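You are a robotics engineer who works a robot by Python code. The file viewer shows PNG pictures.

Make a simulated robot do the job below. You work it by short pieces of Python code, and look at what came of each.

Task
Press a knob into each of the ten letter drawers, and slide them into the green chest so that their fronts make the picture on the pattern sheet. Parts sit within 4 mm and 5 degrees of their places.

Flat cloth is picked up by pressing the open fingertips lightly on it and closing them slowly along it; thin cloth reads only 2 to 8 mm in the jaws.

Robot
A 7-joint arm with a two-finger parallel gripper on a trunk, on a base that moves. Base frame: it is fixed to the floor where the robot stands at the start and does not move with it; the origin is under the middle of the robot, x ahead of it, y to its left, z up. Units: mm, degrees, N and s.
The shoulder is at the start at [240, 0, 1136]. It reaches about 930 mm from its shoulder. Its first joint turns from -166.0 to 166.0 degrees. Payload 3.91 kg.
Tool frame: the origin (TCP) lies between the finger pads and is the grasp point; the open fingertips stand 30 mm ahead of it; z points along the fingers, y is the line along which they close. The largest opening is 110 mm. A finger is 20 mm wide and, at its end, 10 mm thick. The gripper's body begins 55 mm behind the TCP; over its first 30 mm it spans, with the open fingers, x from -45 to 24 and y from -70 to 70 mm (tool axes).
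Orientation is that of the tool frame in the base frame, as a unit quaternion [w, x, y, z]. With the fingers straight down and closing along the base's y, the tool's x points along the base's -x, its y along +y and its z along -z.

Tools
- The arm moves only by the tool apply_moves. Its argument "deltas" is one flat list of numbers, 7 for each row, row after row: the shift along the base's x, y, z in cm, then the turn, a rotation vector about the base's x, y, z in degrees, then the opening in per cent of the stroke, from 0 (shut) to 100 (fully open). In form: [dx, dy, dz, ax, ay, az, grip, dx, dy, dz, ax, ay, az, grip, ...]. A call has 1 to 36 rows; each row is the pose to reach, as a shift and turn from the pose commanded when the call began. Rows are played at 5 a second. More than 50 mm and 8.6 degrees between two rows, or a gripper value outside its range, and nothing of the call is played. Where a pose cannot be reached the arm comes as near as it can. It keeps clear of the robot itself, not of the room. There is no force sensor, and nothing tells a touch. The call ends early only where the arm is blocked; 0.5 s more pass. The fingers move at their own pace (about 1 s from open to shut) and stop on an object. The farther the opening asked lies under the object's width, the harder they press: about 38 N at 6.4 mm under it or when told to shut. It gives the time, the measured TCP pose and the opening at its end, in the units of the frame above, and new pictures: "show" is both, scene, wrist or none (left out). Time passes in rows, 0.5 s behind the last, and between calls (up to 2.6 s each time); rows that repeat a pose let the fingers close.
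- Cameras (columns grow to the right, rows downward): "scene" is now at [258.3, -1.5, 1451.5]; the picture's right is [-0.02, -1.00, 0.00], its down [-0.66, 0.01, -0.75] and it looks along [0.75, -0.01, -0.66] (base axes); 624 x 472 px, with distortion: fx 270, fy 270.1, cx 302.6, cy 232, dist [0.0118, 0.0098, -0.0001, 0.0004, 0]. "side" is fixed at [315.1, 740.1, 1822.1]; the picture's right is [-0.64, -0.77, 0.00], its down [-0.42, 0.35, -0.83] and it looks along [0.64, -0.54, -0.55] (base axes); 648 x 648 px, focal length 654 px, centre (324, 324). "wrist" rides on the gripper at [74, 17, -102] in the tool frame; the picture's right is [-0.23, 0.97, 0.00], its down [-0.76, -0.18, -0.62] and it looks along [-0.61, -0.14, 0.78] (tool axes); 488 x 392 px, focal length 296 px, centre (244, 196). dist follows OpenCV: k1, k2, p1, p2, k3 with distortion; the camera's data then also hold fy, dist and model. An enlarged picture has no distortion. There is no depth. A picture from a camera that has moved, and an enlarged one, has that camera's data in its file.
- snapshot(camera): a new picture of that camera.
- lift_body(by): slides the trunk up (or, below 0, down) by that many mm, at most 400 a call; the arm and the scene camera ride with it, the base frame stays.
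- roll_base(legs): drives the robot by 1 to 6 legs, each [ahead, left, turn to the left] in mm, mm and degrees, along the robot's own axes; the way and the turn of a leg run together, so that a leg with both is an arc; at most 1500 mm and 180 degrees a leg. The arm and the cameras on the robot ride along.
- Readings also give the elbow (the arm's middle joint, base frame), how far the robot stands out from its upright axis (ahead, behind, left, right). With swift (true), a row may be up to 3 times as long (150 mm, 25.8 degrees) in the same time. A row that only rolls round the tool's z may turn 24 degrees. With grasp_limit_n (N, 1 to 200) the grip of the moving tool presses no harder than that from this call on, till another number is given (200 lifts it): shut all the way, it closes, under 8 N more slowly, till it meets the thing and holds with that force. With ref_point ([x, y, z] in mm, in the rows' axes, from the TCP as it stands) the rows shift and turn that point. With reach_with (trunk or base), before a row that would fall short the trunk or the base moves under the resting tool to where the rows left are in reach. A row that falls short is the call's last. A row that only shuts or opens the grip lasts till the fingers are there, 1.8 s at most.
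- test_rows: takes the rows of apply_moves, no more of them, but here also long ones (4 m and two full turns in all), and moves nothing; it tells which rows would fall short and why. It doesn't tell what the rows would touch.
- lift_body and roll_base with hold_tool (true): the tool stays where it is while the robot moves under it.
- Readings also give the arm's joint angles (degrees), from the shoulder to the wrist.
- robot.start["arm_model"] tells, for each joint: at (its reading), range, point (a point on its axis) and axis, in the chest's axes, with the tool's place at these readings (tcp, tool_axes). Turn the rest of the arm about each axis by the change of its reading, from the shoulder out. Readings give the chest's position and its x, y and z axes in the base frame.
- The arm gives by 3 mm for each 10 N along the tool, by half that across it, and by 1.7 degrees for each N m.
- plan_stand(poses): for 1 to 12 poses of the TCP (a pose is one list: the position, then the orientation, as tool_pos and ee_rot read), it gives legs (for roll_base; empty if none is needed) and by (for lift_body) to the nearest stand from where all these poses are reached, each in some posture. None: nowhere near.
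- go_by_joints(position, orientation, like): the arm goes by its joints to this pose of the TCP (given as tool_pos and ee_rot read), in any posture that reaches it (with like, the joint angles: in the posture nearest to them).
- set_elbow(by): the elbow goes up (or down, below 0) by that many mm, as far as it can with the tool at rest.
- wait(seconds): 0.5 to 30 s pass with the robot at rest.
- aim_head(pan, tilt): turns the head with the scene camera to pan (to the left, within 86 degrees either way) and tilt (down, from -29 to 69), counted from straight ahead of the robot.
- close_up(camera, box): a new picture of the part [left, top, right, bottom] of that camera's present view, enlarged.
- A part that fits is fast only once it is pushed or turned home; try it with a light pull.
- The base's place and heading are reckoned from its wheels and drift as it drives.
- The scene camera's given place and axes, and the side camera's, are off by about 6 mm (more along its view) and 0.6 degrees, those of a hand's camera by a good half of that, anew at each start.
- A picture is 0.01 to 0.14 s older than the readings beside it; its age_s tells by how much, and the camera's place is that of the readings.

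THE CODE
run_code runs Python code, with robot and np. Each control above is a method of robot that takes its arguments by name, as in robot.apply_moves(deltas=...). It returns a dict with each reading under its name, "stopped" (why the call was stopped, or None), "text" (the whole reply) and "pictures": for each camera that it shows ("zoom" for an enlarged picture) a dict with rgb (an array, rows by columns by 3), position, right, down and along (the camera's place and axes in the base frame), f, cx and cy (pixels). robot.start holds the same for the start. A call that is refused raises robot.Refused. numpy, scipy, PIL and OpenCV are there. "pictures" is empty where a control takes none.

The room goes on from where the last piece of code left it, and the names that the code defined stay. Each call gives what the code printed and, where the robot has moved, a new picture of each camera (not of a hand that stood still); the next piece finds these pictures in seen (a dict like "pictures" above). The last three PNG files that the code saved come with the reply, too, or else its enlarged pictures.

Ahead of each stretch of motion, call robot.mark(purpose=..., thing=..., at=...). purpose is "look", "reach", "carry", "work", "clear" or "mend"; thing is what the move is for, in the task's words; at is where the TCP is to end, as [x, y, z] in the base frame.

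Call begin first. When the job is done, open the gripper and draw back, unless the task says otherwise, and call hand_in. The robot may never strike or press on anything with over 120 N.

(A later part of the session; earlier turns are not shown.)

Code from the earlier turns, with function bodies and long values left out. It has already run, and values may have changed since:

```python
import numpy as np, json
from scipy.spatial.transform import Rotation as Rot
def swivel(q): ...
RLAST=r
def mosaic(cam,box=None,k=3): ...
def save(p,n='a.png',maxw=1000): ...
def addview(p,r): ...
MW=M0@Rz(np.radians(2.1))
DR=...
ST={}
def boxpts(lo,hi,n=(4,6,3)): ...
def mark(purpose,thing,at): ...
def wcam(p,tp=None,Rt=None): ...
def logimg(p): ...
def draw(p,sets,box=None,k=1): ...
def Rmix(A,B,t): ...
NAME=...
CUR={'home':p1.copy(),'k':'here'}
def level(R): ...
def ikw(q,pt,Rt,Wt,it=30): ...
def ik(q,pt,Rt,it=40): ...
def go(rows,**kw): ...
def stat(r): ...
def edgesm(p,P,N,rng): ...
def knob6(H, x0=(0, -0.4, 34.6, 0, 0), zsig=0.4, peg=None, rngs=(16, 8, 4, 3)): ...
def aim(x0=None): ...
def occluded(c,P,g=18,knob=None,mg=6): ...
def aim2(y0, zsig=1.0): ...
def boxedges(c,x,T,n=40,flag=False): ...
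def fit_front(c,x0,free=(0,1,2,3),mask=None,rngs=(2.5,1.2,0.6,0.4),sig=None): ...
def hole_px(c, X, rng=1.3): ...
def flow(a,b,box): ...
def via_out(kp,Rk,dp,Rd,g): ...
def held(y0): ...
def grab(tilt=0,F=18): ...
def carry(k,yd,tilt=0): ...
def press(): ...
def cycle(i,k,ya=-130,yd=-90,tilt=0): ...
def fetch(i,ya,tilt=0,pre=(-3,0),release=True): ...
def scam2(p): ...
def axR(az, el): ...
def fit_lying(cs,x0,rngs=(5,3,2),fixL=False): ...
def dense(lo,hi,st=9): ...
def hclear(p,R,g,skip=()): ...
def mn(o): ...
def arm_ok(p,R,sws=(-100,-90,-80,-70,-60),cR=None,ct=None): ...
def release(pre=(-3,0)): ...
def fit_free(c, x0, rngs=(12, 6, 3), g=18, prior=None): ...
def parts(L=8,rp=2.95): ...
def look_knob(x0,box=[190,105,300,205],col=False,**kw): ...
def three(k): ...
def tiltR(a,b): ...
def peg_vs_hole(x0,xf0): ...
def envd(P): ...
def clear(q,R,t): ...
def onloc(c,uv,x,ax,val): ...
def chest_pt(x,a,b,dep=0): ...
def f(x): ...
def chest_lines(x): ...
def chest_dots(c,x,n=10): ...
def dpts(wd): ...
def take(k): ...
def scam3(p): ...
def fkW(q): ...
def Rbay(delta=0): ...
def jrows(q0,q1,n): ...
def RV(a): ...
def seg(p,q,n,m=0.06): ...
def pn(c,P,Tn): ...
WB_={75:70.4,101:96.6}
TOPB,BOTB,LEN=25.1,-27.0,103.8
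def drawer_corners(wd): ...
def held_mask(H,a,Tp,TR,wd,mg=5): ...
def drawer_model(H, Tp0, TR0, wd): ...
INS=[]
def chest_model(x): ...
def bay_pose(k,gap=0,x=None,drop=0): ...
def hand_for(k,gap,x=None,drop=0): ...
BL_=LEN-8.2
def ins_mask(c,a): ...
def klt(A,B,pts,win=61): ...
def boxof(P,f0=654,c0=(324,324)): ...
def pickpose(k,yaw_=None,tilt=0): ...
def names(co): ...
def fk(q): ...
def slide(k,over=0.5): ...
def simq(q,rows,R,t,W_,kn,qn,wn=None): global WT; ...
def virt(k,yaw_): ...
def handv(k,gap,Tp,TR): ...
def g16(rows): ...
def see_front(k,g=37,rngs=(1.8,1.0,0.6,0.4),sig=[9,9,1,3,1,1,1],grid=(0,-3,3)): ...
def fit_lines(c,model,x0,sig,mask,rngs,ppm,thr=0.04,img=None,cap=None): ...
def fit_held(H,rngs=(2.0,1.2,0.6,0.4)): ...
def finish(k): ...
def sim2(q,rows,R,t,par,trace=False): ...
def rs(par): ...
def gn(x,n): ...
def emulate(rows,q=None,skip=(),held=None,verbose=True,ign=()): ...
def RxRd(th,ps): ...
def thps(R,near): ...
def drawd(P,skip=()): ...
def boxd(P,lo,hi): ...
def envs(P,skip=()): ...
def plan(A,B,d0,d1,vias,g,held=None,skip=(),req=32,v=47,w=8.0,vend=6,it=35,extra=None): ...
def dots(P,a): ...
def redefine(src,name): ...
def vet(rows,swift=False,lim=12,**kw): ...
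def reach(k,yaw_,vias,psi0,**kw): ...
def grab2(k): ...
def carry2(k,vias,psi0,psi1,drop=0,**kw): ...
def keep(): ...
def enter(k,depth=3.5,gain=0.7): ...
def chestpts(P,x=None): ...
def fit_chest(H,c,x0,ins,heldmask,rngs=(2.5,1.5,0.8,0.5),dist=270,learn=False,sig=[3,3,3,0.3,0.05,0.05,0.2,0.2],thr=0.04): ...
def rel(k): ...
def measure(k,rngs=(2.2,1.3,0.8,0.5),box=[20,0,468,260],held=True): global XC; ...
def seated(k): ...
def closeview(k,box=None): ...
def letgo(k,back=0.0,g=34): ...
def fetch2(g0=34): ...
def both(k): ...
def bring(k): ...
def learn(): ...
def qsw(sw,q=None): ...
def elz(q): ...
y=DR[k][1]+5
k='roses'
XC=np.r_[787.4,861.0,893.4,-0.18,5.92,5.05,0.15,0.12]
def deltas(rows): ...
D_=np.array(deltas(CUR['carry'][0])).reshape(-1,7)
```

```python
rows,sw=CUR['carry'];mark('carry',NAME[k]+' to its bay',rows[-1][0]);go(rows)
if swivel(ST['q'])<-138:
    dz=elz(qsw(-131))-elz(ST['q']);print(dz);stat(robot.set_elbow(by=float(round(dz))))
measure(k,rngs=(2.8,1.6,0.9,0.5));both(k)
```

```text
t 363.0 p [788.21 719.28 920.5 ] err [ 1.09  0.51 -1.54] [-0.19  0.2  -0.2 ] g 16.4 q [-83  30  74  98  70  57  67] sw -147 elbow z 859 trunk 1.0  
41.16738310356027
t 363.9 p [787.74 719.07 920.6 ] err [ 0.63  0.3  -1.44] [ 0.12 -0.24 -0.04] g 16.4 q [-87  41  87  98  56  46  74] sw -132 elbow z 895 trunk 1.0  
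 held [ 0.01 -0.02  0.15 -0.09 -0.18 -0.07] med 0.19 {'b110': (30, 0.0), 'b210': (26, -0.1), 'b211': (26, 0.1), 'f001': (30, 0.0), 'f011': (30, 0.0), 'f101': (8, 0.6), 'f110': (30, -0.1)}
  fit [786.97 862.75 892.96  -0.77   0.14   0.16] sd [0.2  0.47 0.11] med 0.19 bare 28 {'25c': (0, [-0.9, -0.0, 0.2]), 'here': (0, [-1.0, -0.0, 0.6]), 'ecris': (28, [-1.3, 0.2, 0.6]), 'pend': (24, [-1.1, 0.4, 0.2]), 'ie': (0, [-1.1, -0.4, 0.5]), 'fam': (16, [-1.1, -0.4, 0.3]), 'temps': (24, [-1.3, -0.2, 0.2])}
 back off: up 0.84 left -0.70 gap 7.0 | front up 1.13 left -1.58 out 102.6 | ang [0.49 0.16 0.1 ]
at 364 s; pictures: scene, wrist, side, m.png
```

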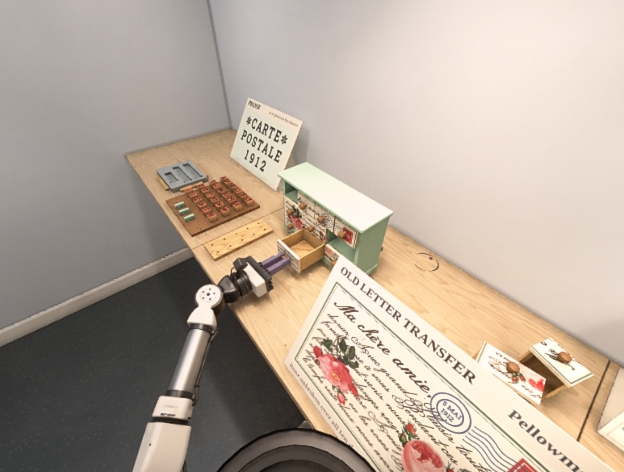

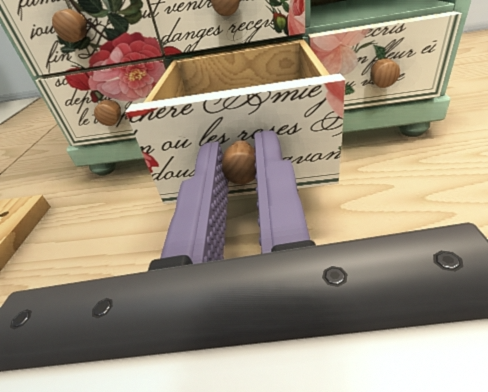

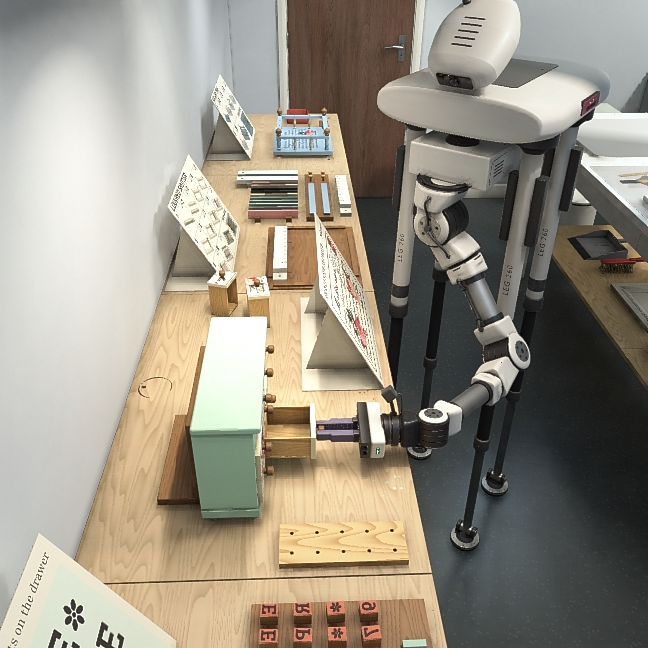

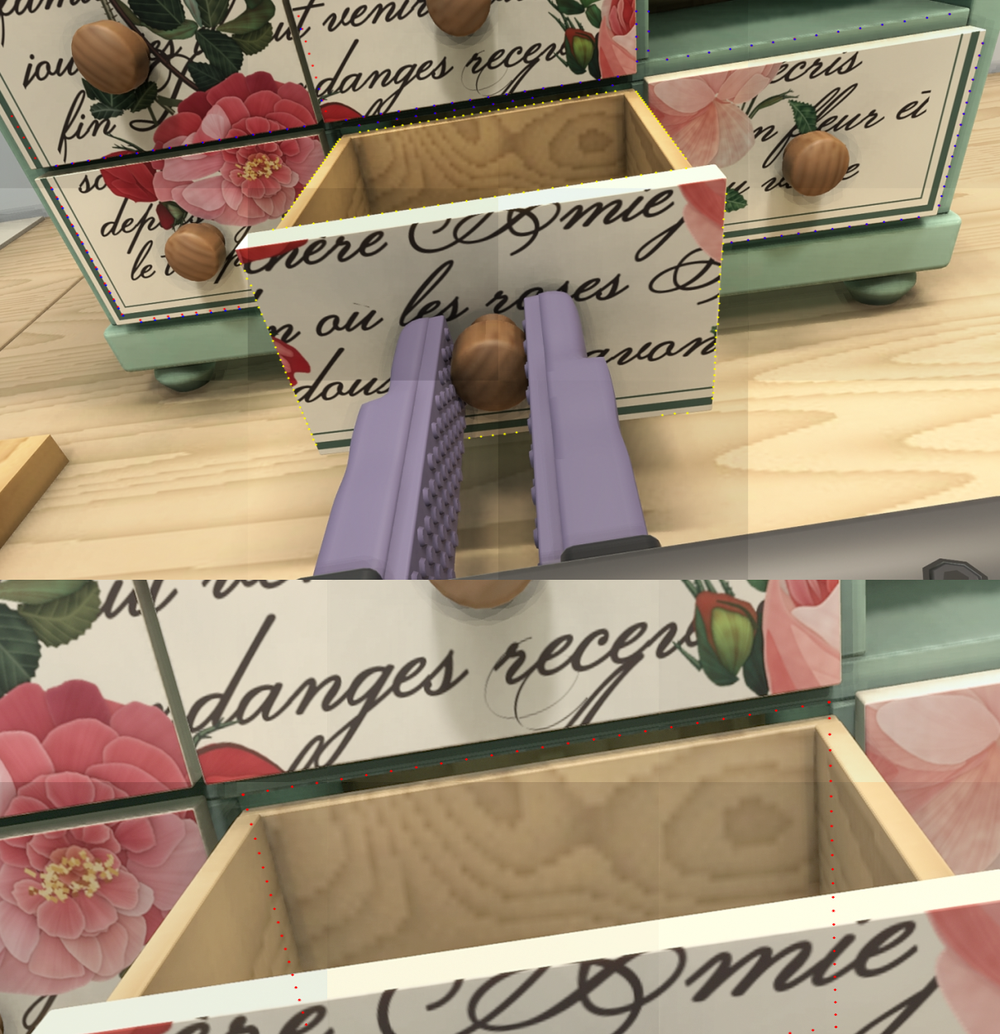

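```python
XN=np.r_[787.4,861.0,893.4,-0.18,5.92,5.05,0.15,0.12]
import io,contextlib
def multi(k,x0=None,starts=((0,0,0),(0.8,0,0),(-0.8,0,0),(0,0,0.8),(0,0,-0.8),(0,1.2,0),(0,-1.2,0))):
    global XC
    x0=XN if x0 is None else x0;H=CUR['H'];c=wcam(H,ST['cp'],ST['cRot']);out=[]
    for s3 in starts:
        x_=x0.copy();x_[:3]+=s3;buf=io.StringIO()
        with contextlib.redirect_stdout(buf): x,r,E,sd,M_=fit_chest(H,c,x_,INS,lambda a:held_mask(H,a,CUR['Tp'],CUR['TR'],CUR['wd']),(1.0,0.7,0.5))
        out.append((int((np.abs(r)<0.6).sum()),x,r,E,sd,M_,buf.getvalue()));print(s3,out[-1][0],np.round(x[[0,1,2,3]],2))
    n,x,r,E,sd,M_,txt=max(out,key=lambda o:o[0]);print(txt);XC=x.copy();rel(k)
    CUR.update(ok=np.median(np.abs(r))<0.5 and sd[[0,2]].max()<0.6,img=draw(H,[(M_,(255,0,0)),(E,(0,0,255))]))
multi(k);both(k)
```

```text
(0, 0, 0) 93 [786.86 860.93 893.33  -0.22]
(0.8, 0, 0) 76 [788.87 860.66 893.38  -0.18]
(-0.8, 0, 0) 122 [786.29 859.96 893.53  -0.27]
(0, 0, 0.8) 96 [786.87 860.96 893.33  -0.22]
(0, 0, -0.8) 96 [786.83 861.04 893.3   -0.26]
(0, 1.2, 0) 94 [786.9  861.05 893.31  -0.23]
(0, -1.2, 0) 115 [786.7  860.17 893.49  -0.09]
  fit [786.29 859.96 893.53  -0.27   0.2    0.25] sd [0.23 0.32 0.09] med 0.1 bare 28 {'25c': (0, [-0.9, -0.0, 0.2]), 'here': (0, [-1.0, -0.0, 0.6]), 'ecris': (28, [-1.1, 0.2, 0.4]), 'pend': (29, [-1.1, 0.3, 0.3]), 'ie': (0, [-1.1, -0.4, 0.5]), 'fam': (20, [-1.1, -0.5, 0.3]), 'temps': (25, [-1.1, 0.4, 0.4])}

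 back off: up 0.27 left -1.41 gap 4.3 | front up 0.67 left -1.38 out 99.9 | ang [-0.02  0.22  0.2 ]
at 364 s; pictures: m.png
```

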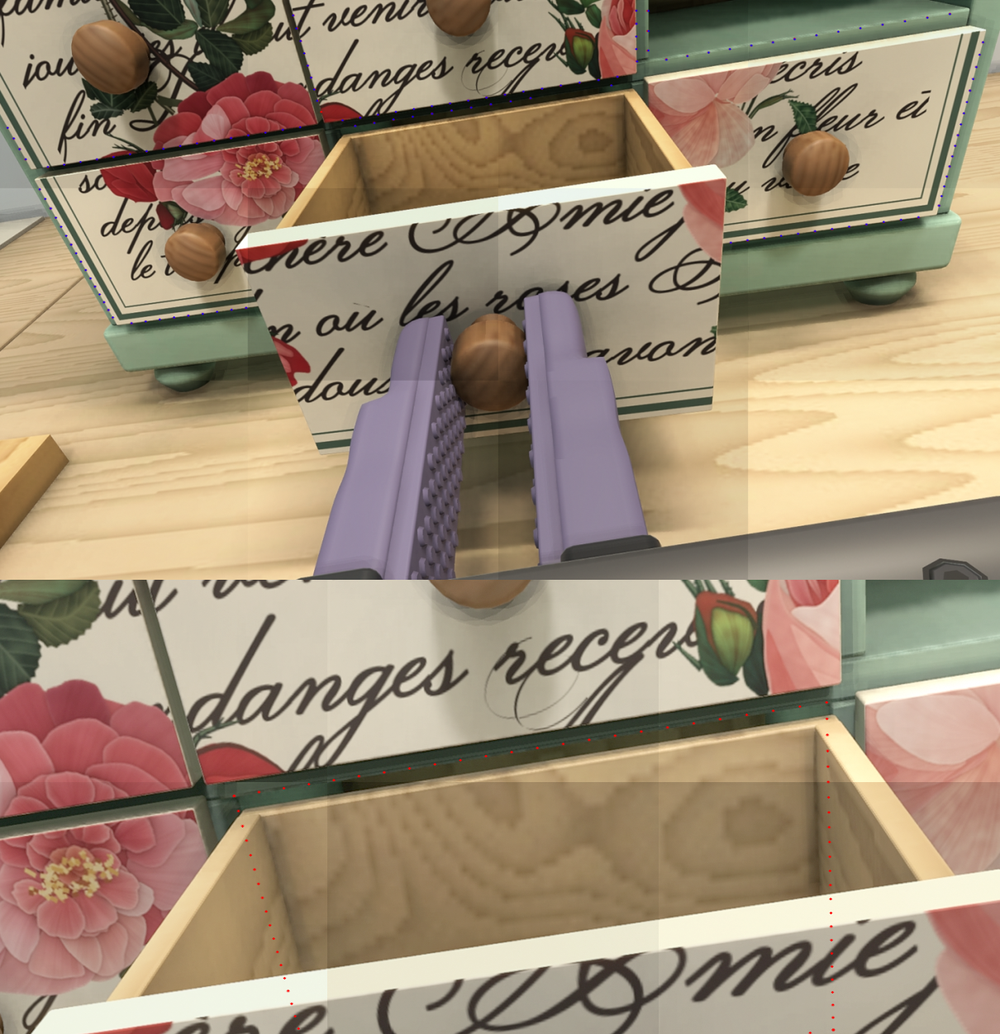

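```python
def enter2(k,depth=3.5,gain=0.7):
    keep();gap0=CUR['back'][2]+8.2
    pn_,Rn=hand_for(k,BL_+gap0);R=Rmix(ST['cRot'],Rn,gain);pb=ST['cp']+gain*(pn_-ST['cp']);ax=-bay_pose(k)[1][:,2]
    mark('carry',NAME[k]+' into its bay',hand_for(k,0,drop=0.8)[0])
    pa=pb+ax*(gap0-max(1.8,0.5*gap0));p=pb+ax*(gap0+depth)
    go([(pa,R,0),(pa*0.6+p*0.4,R,0),(p,R,0)])
    H=addview(mosaic('wrist',[20,0,468,260],3.2),RLAST);logimg(H);CUR['H']=H
    multi(k,starts=((0,0,0),(0.8,0,0),(-0.8,0,0),(0,0,0.8),(0,0,-0.8),(0,1.5,0),(0,-1.2,0),(0,3,0)));both(k)
enter2(k,depth=4.0,gain=0.62)
```

```text
t 364.8 p [787.34 726.02 919.5 ] err [ 1.04 -1.01 -2.07] [ 0.02 -0.11 -0.02] g 16.4 q [-85  41  86  98  56  46  74] sw -133 elbow z 898 trunk 1.0  
(0, 0, 0) 103 [786.64 861.63 894.12  -0.1 ]
(0.8, 0, 0) 90 [789.66 862.62 893.88  -0.29]
(-0.8, 0, 0) 108 [786.2  861.42 894.16  -0.28]
(0, 0, 0.8) 78 [786.32 860.67 894.62  -0.44]
(0, 0, -0.8) 42 [786.41 861.1  892.46  -0.3 ]
(0, 1.5, 0) 86 [786.78 862.72 893.89  -0.33]
(0, -1.2, 0) 109 [786.21 861.47 894.14  -0.27]
(0, 3, 0) 101 [786.98 864.44 893.51  -0.77]
  fit [786.21 861.47 894.14  -0.27   0.2    0.38] sd [0.24 0.33 0.09] med 0.12 bare 20 {'25c': (0, [-0.9, -0.0, 0.2]), 'here': (0, [-1.0, -0.0, 0.6]), 'ecris': (26, [-1.1, 0.2, 0.4]), 'pend': (26, [-1.1, 0.3, 0.3]), 'ie': (0, [-1.1, -0.4, 0.5]), 'fam': (18, [-1.1, -0.5, 0.3]), 'temps': (25, [-1.1, 0.4, 0.4])}

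 back off: up -0.51 left -0.76 gap -2.5 | front up -0.34 left -0.77 out 93.1 | ang [0.   0.09 0.21]
at 365 s; pictures: scene, wrist, side, m.png
```

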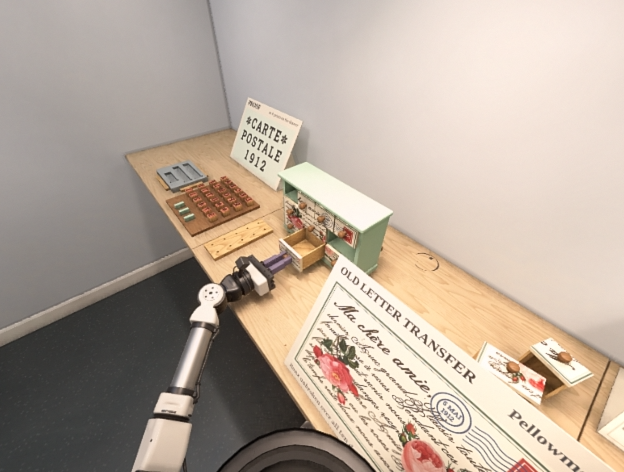

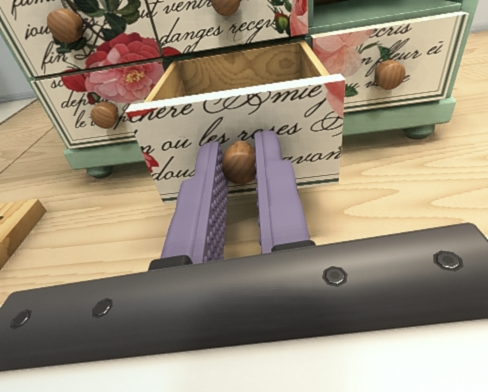

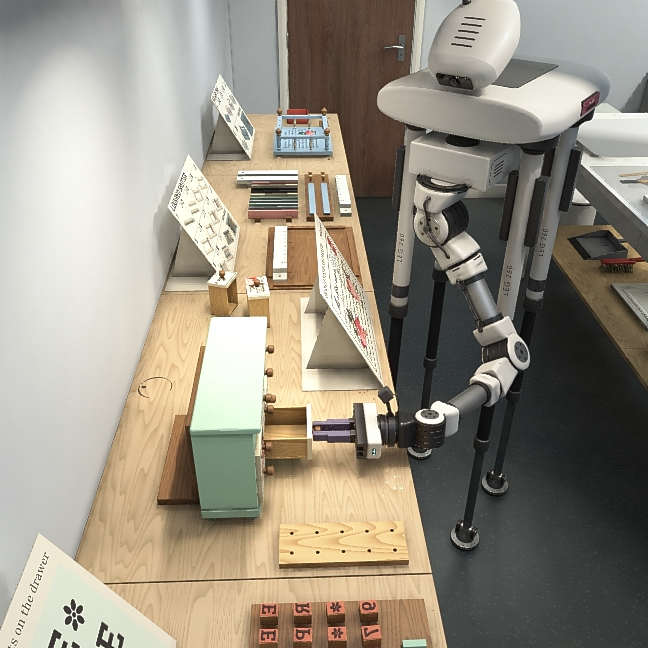

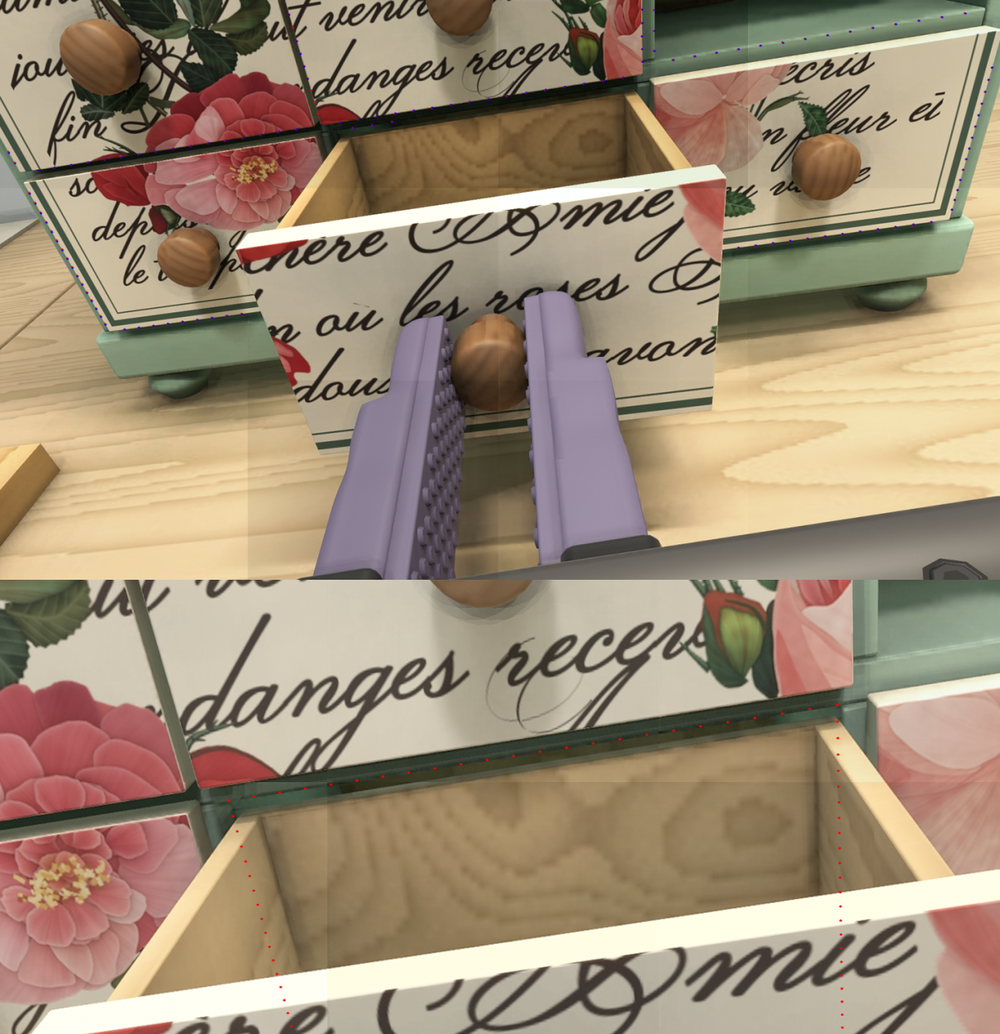

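```python
p,R=hand_for(k,BL_-9,drop=0.3);pa=ST['cp'].copy()
mark('carry',NAME[k]+' into its bay',hand_for(k,0,drop=1)[0])
go([(pa+(p-pa)*[0.8,0.3,0.6],R,0),(p,R,0)])
assert (ST['p']-ST['cp'])[1]>-3
XC[0]=786.6;XC[2]=893.6
slide(k,over=1.0);seated(k);save(CUR['img'],'m.png')
```

```text
t 365.6 p [785.93 733.36 920.4 ] err [ 0.36 -0.19 -1.18] [ 0.09 -0.03 -0.37] g 16.4 q [-84  41  86  97  56  45  74] sw -133 elbow z 892 trunk 1.0  
 stroke {('arm', 'table'): 15, ('hand', 'table'): 17, ('fing', 'chest'): 5, ('fing', 'ins'): 21}
t 367.7 p [786.09 819.11 918.9 ] err [-0.27 -2.05 -1.55] [ 0.01  0.01 -0.19] g 16.4 q [-69  41  81  92  57  37  74] sw -133 elbow z 899 trunk 1.0  
  fit [786.96 862.43 893.37  -0.12   0.27   0.33] sd [0.16 0.34 0.16] med 0.12 bare 11 {'25c': (0, [-0.9, -0.0, 0.2]), 'here': (0, [-1.0, -0.0, 0.6]), 'ecris': (10, [-1.1, 0.2, 0.4]), 'pend': (18, [-1.1, 0.4, 0.1]), 'ie': (0, [-1.1, -0.4, 0.5]), 'fam': (8, [-1.1, -0.4, 0.4]), 'temps': (14, [-1.1, 0.5, 0.5])}
 seated: up -0.96 left 0.44 out 0.03
at 368 s; pictures: scene, wrist, side, m.png
```

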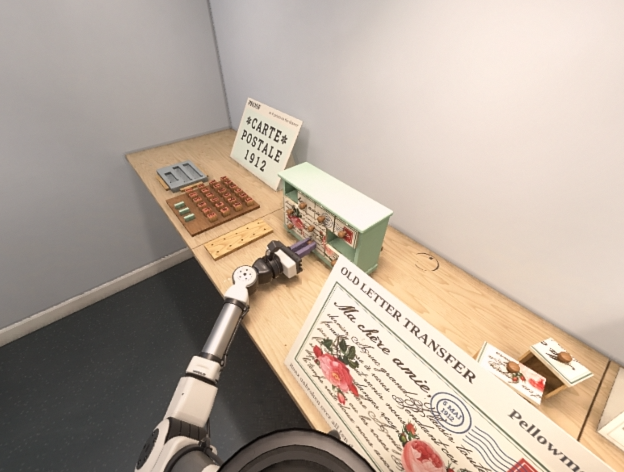

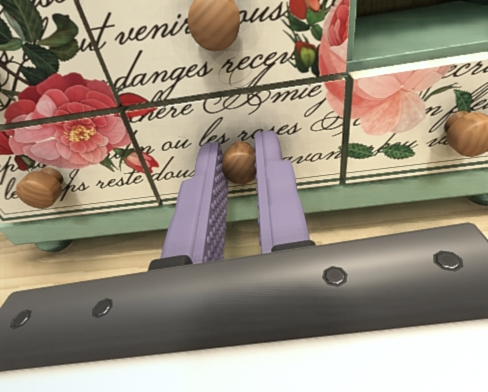

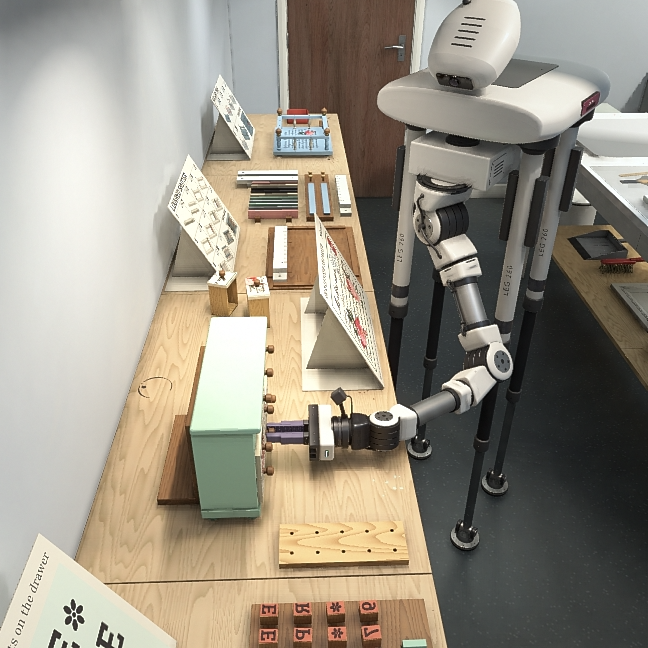

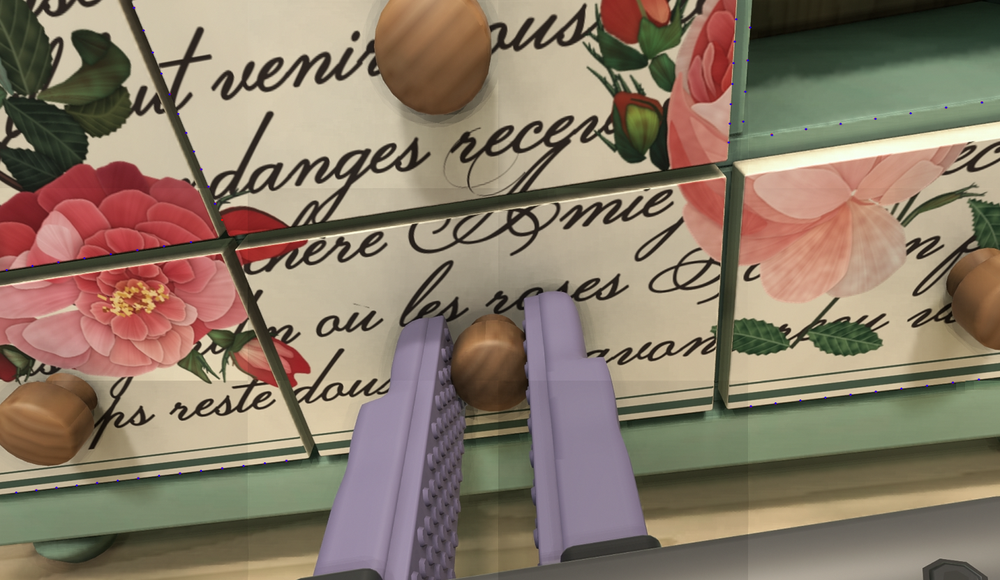

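```python
k='fleurs';y=DR[k][1]+10
qs=reach(k,y,[[830,750,1040,72,58],[920,790,1170,52,15],[1070,840,1160,30,-20],[1230,880,1100,12,-55]],95)
print(np.round([r[0] for r in CUR['next'][1]]).astype(int).tolist())
save(CUR['img'],'m.png')
```

```text
cost 32.9 rows 30 speed x 1 vias [[893, 750, 1078, 56, 48], [939, 789, 1151, 44, 25], [1078, 843, 1129, 21, -15], [1125, 860, 1124, 21, -25]]
30 rows, err 0.2 end q [  4  99  92 113  82  84  98] sw -133 -81 min [-81  42  73  93  58  32  46] max [  4 111  92 128  87  86  98] 
 near: {'arm-table': (17, 0), 'hand-sheet': (32, 11), 'hand-table': (17, 0), 'fing-sheet': (31, 12), 'fing-chest': (15, 0), 'fing-ins': (6, 1)}
[[787, 811, 921], [792, 791, 929], [805, 778, 948], [820, 771, 970], [834, 766, 992], [849, 763, 1013], [864, 761, 1035], [878, 761, 1057], [893, 762, 1079], [908, 767, 1100], [924, 775, 1118], [942, 785, 1131], [962, 795, 1137], [984, 805, 1139], [1008, 815, 1139], [1033, 825, 1136], [1058, 835, 1132], [1087, 846, 1128], [1118, 855, 1122], [1148, 861, 1112], [1178, 866, 1101], [1207, 871, 1089], [1235, 875, 1076], [1260, 878, 1063], [1280, 881, 1050], [1297, 884, 1035], [1308, 885, 1016], [1311, 885, 1001], [1311, 885, 991], [1311, 885, 987]]
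at 368 s; pictures: scene, wrist, side, m.png
```

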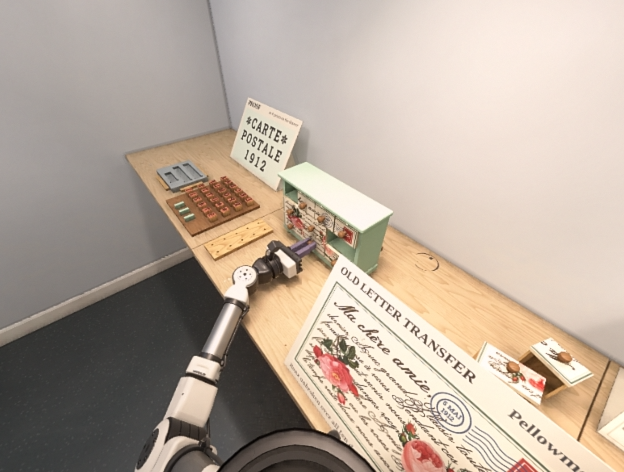

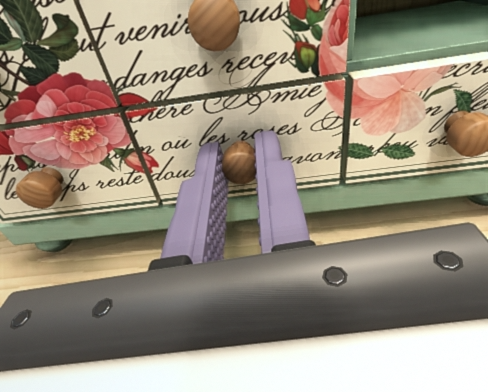

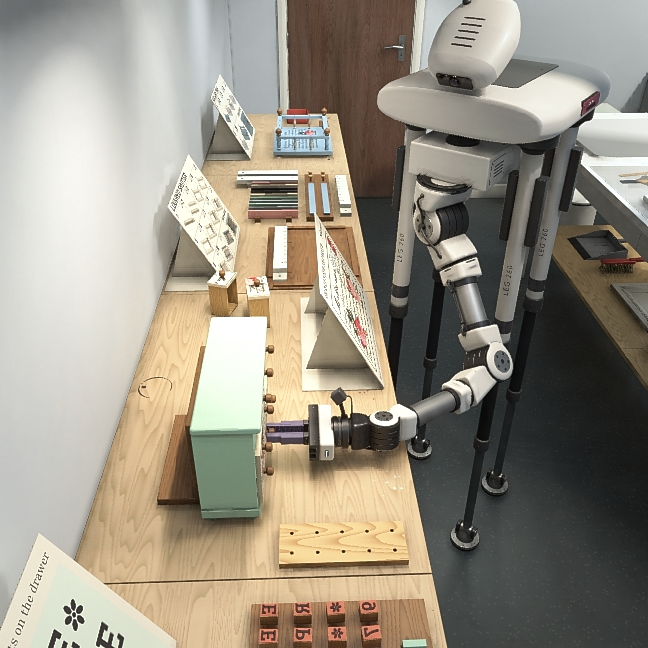

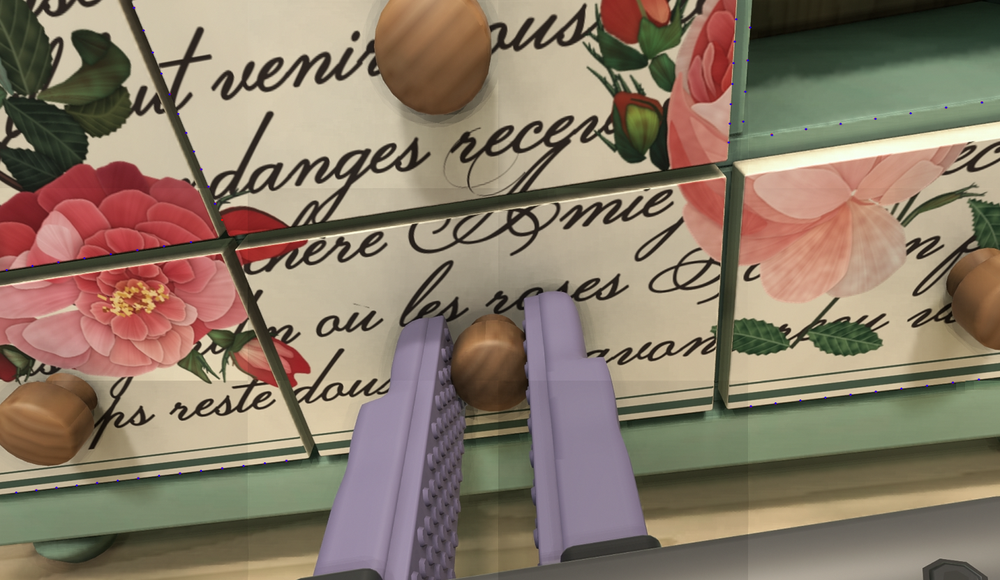

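```python
fetch2()
```

```text
t 368.5 p [786.73 819.93 919.3 ] err [ 0.37 -0.63 -1.15] [ 0.12  0.04 -0.08] g 37.4 q [-69  42  81  92  57  37  74] sw -133 elbow z 903 trunk 1.0  
t 375.0 p [1311.72  885.47  985.7 ] err [ 0.41 -0.02 -1.34] [-0.22  0.07  0.09] g 37.4 q [  4 101  94 112  81  82  98] sw -78 elbow z 1234 trunk 1.0  
 front [1311.83  886.28  953.98  -82.63] res 0.021 [40 13 23 29] in tool [-0.6  -0.74 33.06] agree 5
at 375 s; pictures: scene, wrist, side, m.png
```

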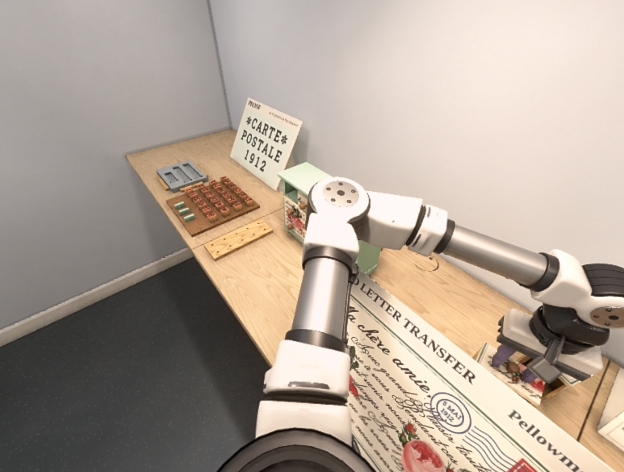

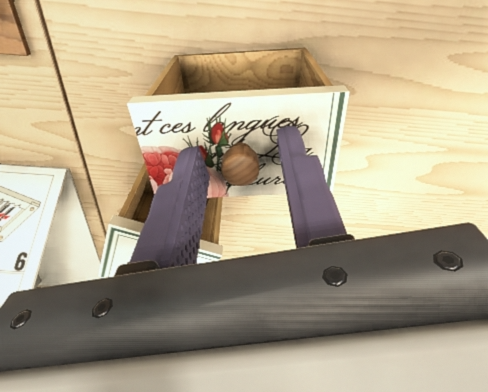

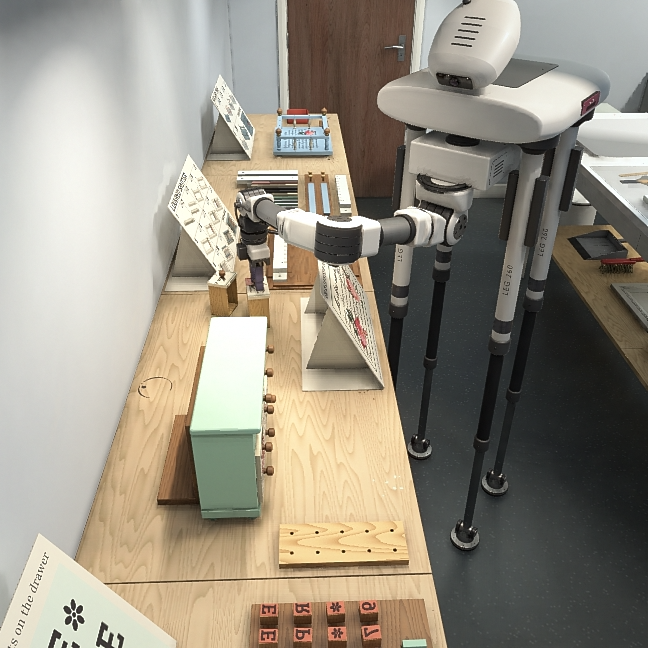

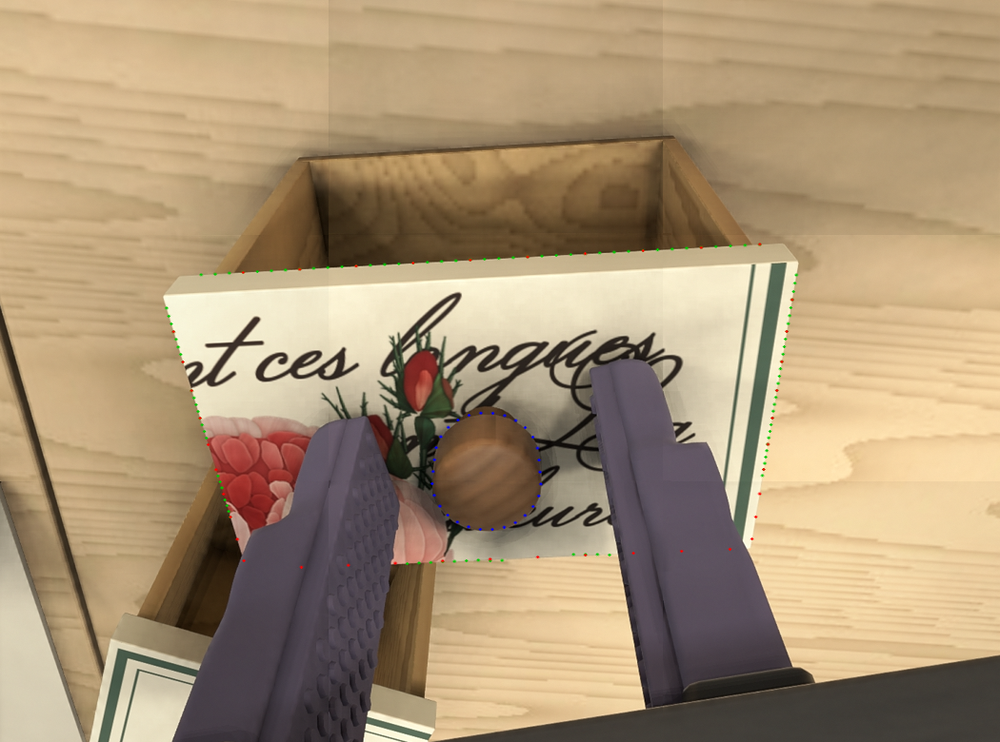

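```python
k='fleurs';grab2(k)
XC=np.r_[787.0,860.8,893.5,-0.2,5.92,5.05,0.18,0.2]
carry2(k,[[1220,880,1130,18,-40],[1050,760,1240,45,10],[920,700,1210,62,45],[880,645,1040,82,85]],y,100,drop=0)
```

```text
t 375.8 p [1311.52  885.93  986.3 ] err [ 0.16 -0.52 -1.08] [-0.22  0.07  0.09] g 16.2 q [  4 101  94 112  81  82  98] sw -78 elbow z 1234 trunk 1.0  
t 376.7 p [1311.83  885.66  998.3 ] err [ 0.47 -0.78 -1.08] [-0.22  0.07  0.09] g 16.2 q [  4 102  93 112  80  83  99] sw -78 elbow z 1240 trunk 1.0  
 front [1311.85  886.32  966.34  -82.66] res 0.019 [40  7 29 40] in tool [ 0.27 -0.43 33.05] agree 1
 cost 33.5 rows 31 speed x 1 vias [[1187, 835, 1127, 24, -31], [1045, 758, 1232, 50, 14], [897, 697, 1202, 67, 45], [898, 646, 1029, 83, 85]]
31 rows, err 0.3 end q [-105   30   96  123   80   49   46] sw -79 -145 min [-109   30   53  112   78   49   46] max [  4 107  97 139  86  85  99] 
 near: {'hand-sheet': (28, 28), 'held-sheet': (31, 18), 'held-chest': (1, 30), 'held-table': (22, 0), 'held-drawers': (32, 0), 'held-ins': (5, 30), 'arm-self': (-9, 26)}
[[1311, 886, 1009], [1286, 876, 1052], [1244, 858, 1086], [1202, 840, 1117], [1159, 819, 1148], [1115, 796, 1177], [1067, 772, 1202], [1013, 746, 1214], [959, 720, 1206], [919, 696, 1174], [902, 676, 1124], [897, 664, 1068], [896, 666, 1024], [893, 682, 995], [891, 707, 982], [891, 718, 981]]
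10 rows, err 0.2 end q [-81  31  87 117  90  39  39] sw -145 -146 min [-104   30   87  117   80   39   39] max [-81  31  96 123  90  49  46] 
 near: {'hand-sheet': (29, 1), 'fing-chest': (7, 9), 'fing-ins': (18, 9), 'arm-self': (9, 0)}
at 377 s; pictures: scene, wrist, side, m.png
```

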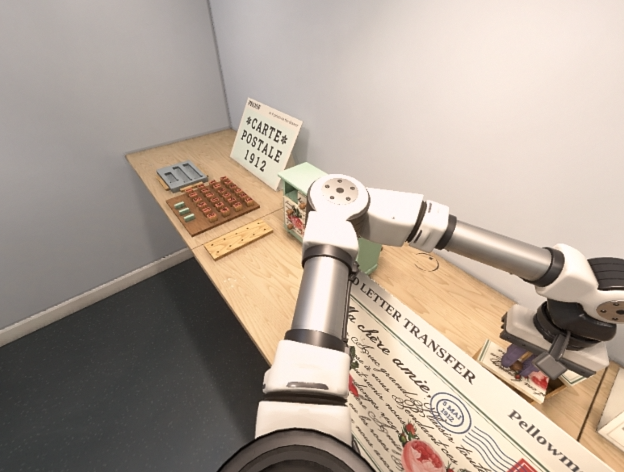

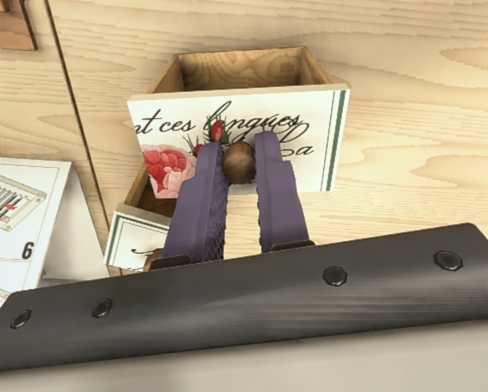

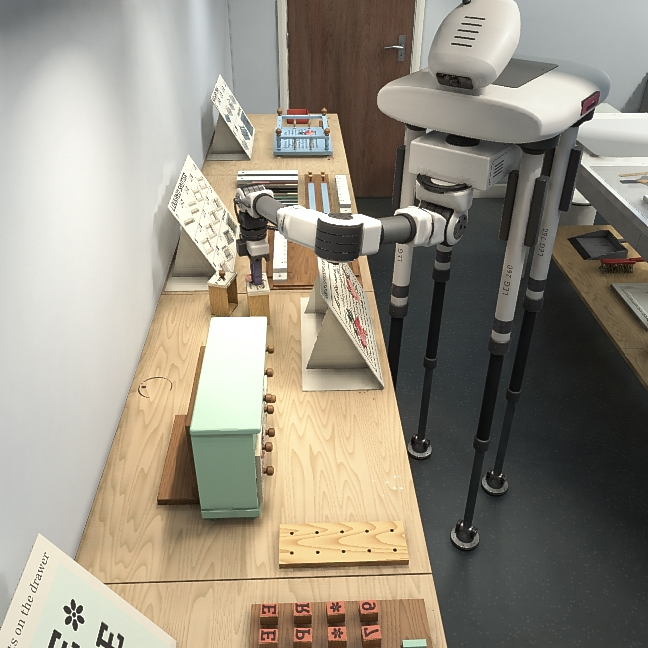

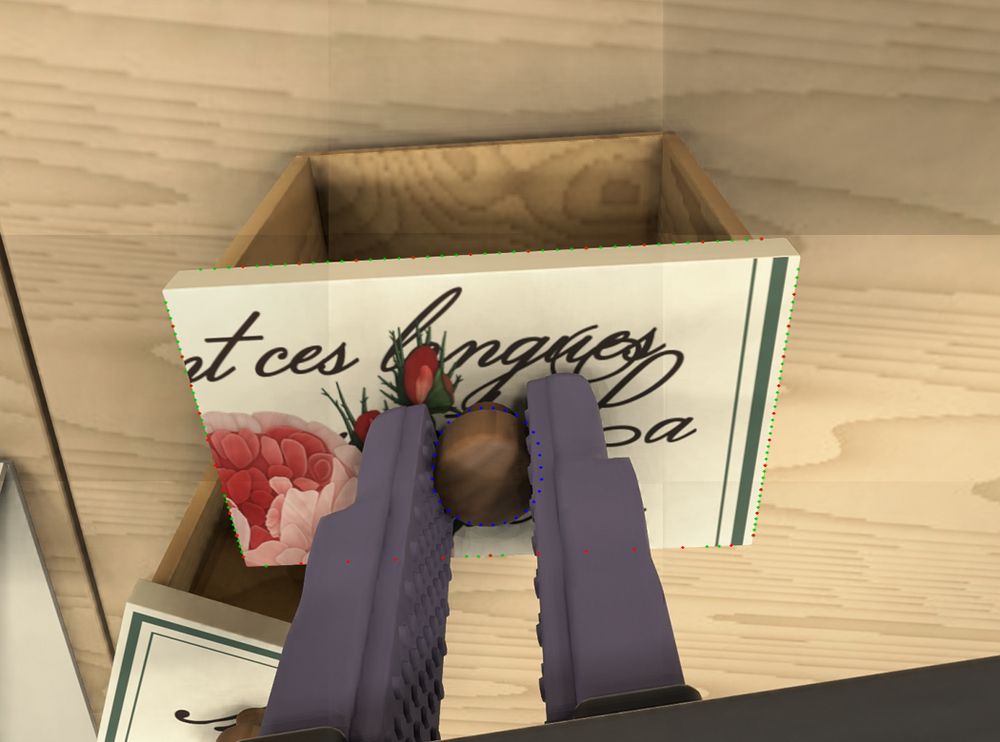

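```python
def wristpen(X,R):
    Wr=X[:,:3]-205*R[:,:,2];return 0.12*(np.maximum(0,505-(Wr[:,1]-0.6*(Wr[:,0]-891)))[Wr[:,2]<1200]**2).sum()
carry2(k,[[1187,835,1127,24,-31],[1045,758,1232,45,14],[870,710,1180,58,50],[850,675,1020,76,88]],y,100,drop=0,extra=wristpen,req=28)
save(CUR['img'],'m.png')
```

```text
cost 34.8 rows 31 speed x 1 vias [[1168, 836, 1143, 25, -26], [1007, 746, 1235, 47, 14], [917, 704, 1183, 65, 45], [770, 658, 1067, 77, 71]]
31 rows, err 0.3 end q [-105   30   96  123   80   49   46] sw -79 -145 min [-106   30   54  112   75   49   46] max [  4 107  96 136  83  85  99] 
 near: {'hand-sheet': (28, 30), 'held-sheet': (28, 16), 'held-chest': (1, 30), 'held-table': (22, 0), 'held-drawers': (32, 0), 'held-ins': (5, 30), 'arm-self': (2, 28)}
[[1311, 886, 1009], [1284, 877, 1053], [1240, 861, 1089], [1194, 842, 1122], [1145, 820, 1153], [1093, 793, 1183], [1041, 765, 1205], [992, 740, 1212], [945, 718, 1196], [890, 697, 1160], [832, 677, 1107], [816, 671, 1056], [840, 679, 1020], [870, 691, 996], [889, 707, 982], [891, 718, 981]]
10 rows, err 0.2 end q [-81  31  87 117  90  39  39] sw -145 -146 min [-104   30   87  117   80   39   39] max [-81  31  96 123  90  49  46] 
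 near: {'hand-sheet': (29, 1), 'fing-chest': (7, 9), 'fing-ins': (18, 9), 'arm-self': (9, 0)}
at 377 s; pictures: scene, wrist, side, m.png
```

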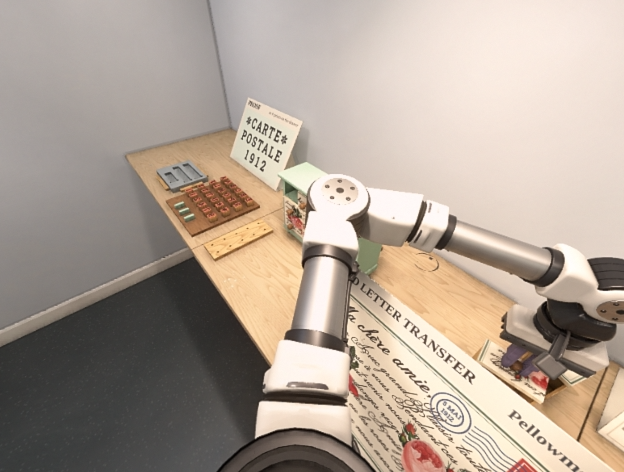

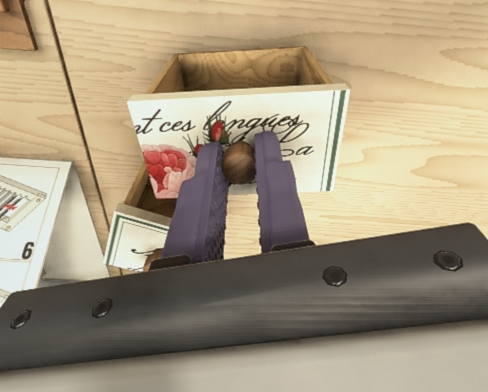

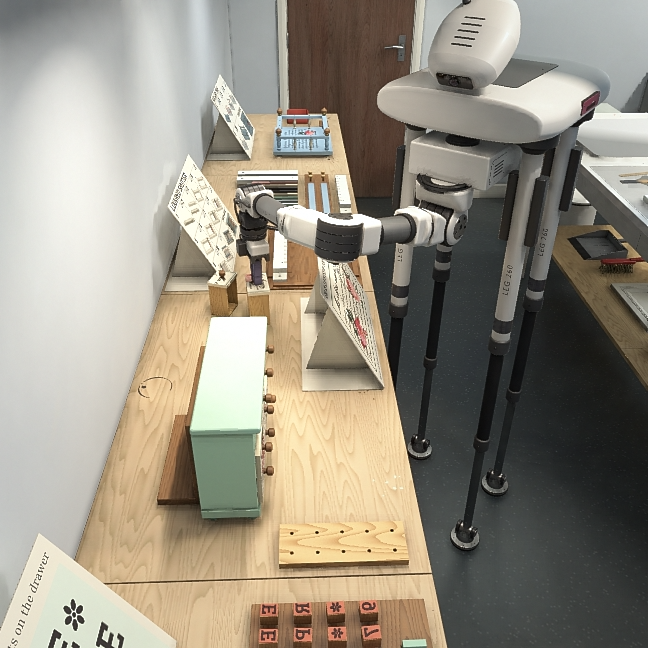

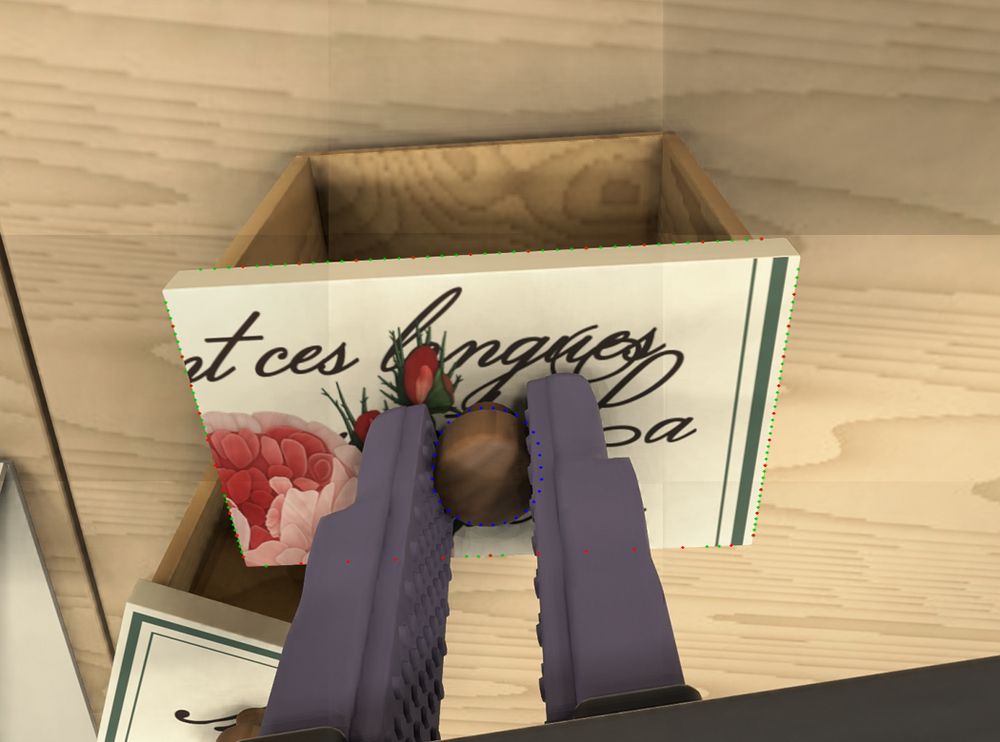

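```python
rows,sw=CUR['carry']
dense_=np.concatenate([boxpts([BOTB,-WB_[101]/2,-8],[TOPB,WB_[101]/2,-LEN],(9,15,8))])@CUR['TR'].T+CUR['Tp']
cl=[round(float(envs(dense_@R_.T+p_)['ins'].min())) for p_,R_,_ in rows[-12:]];print(cl)
assert min(cl[:-3])>=10
def bring(k):
    rows,sw=CUR['carry'];mark('carry',NAME[k]+' to its bay',rows[-1][0]);go(rows,**(dict(swift=True) if sw else {}))
    H=addview(mosaic('wrist',[20,0,468,260],3.2),RLAST);logimg(H);CUR['H']=H
    CUR['Tp'],CUR['TR'],s1,e=fit_held(H)
    multi(k,XC,starts=((0,0,0),(0.8,0,0),(-0.8,0,0),(0,0,0.8),(0,0,-0.8),(0,1.2,0),(0,-1.2,0),(-1.4,-1,0)));CUR['img']=draw(dict(H,rgb=CUR['img']),s1);both(k)
bring(k)
```

```text
[30, 29, 27, 23, 19, 15, 10, 11, 17, 9, 5, 5]
t 383.2 p [891.29 718.2  979.2 ] err [ 0.33 -0.   -1.72] [0.   0.35 0.02] g 16.2 q [-107   20   92  123   86   60   45] sw -157 elbow z 827 trunk 1.0  
 held [-0.06  0.09  0.09  0.21 -0.38 -0.02] med 0.13 {'b110': (30, -0.0), 'b210': (26, -0.2), 'b211': (26, 0.1), 'f001': (30, -0.0), 'f011': (29, -0.1), 'f101': (7, 0.7), 'f110': (30, -0.1)}
(0, 0, 0) 129 [786.47 860.91 894.05  -0.13]
(0.8, 0, 0) 110 [786.88 861.26 893.92  -0.21]
(-0.8, 0, 0) 128 [786.47 860.92 894.05  -0.14]
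(0, 0, 0.8) 130 [786.48 860.9  894.05  -0.14]
(0, 0, -0.8) 115 [786.46 860.95 893.96  -0.14]
(0, 1.2, 0) 114 [786.84 861.3  893.9   -0.22]
(0, -1.2, 0) 128 [786.49 860.88 894.06  -0.13]
(-1.4, -1, 0) 99 [783.17 861.64 893.8   -0.18]
  fit [786.48 860.9  894.05  -0.14   0.3    0.13] sd [0.32 0.46 0.17] med 0.19 bare 14 {'25c': (29, [-0.9, -0.6, 0.1]), 'here': (11, [-1.0, -0.0, 0.7]), 'ecris': (0, [-1.2, 0.2, 0.5]), 'pend': (25, [-1.1, 0.3, 0.4]), 'ie': (23, [-1.0, -0.3, 0.5]), 'fam': (5, [-1.1, -0.4, 0.3]), 'temps': (10, [-1.0, 0.5, 0.4]), 'roses': (25, [-1.1, 0.2, 0.3])}

 back off: up -1.44 left -0.36 gap 5.5 | front up -0.49 left -0.50 out 101.1 | ang [ 0.07  0.53 -0.05]
at 383 s; pictures: scene, wrist, side, m.png
```

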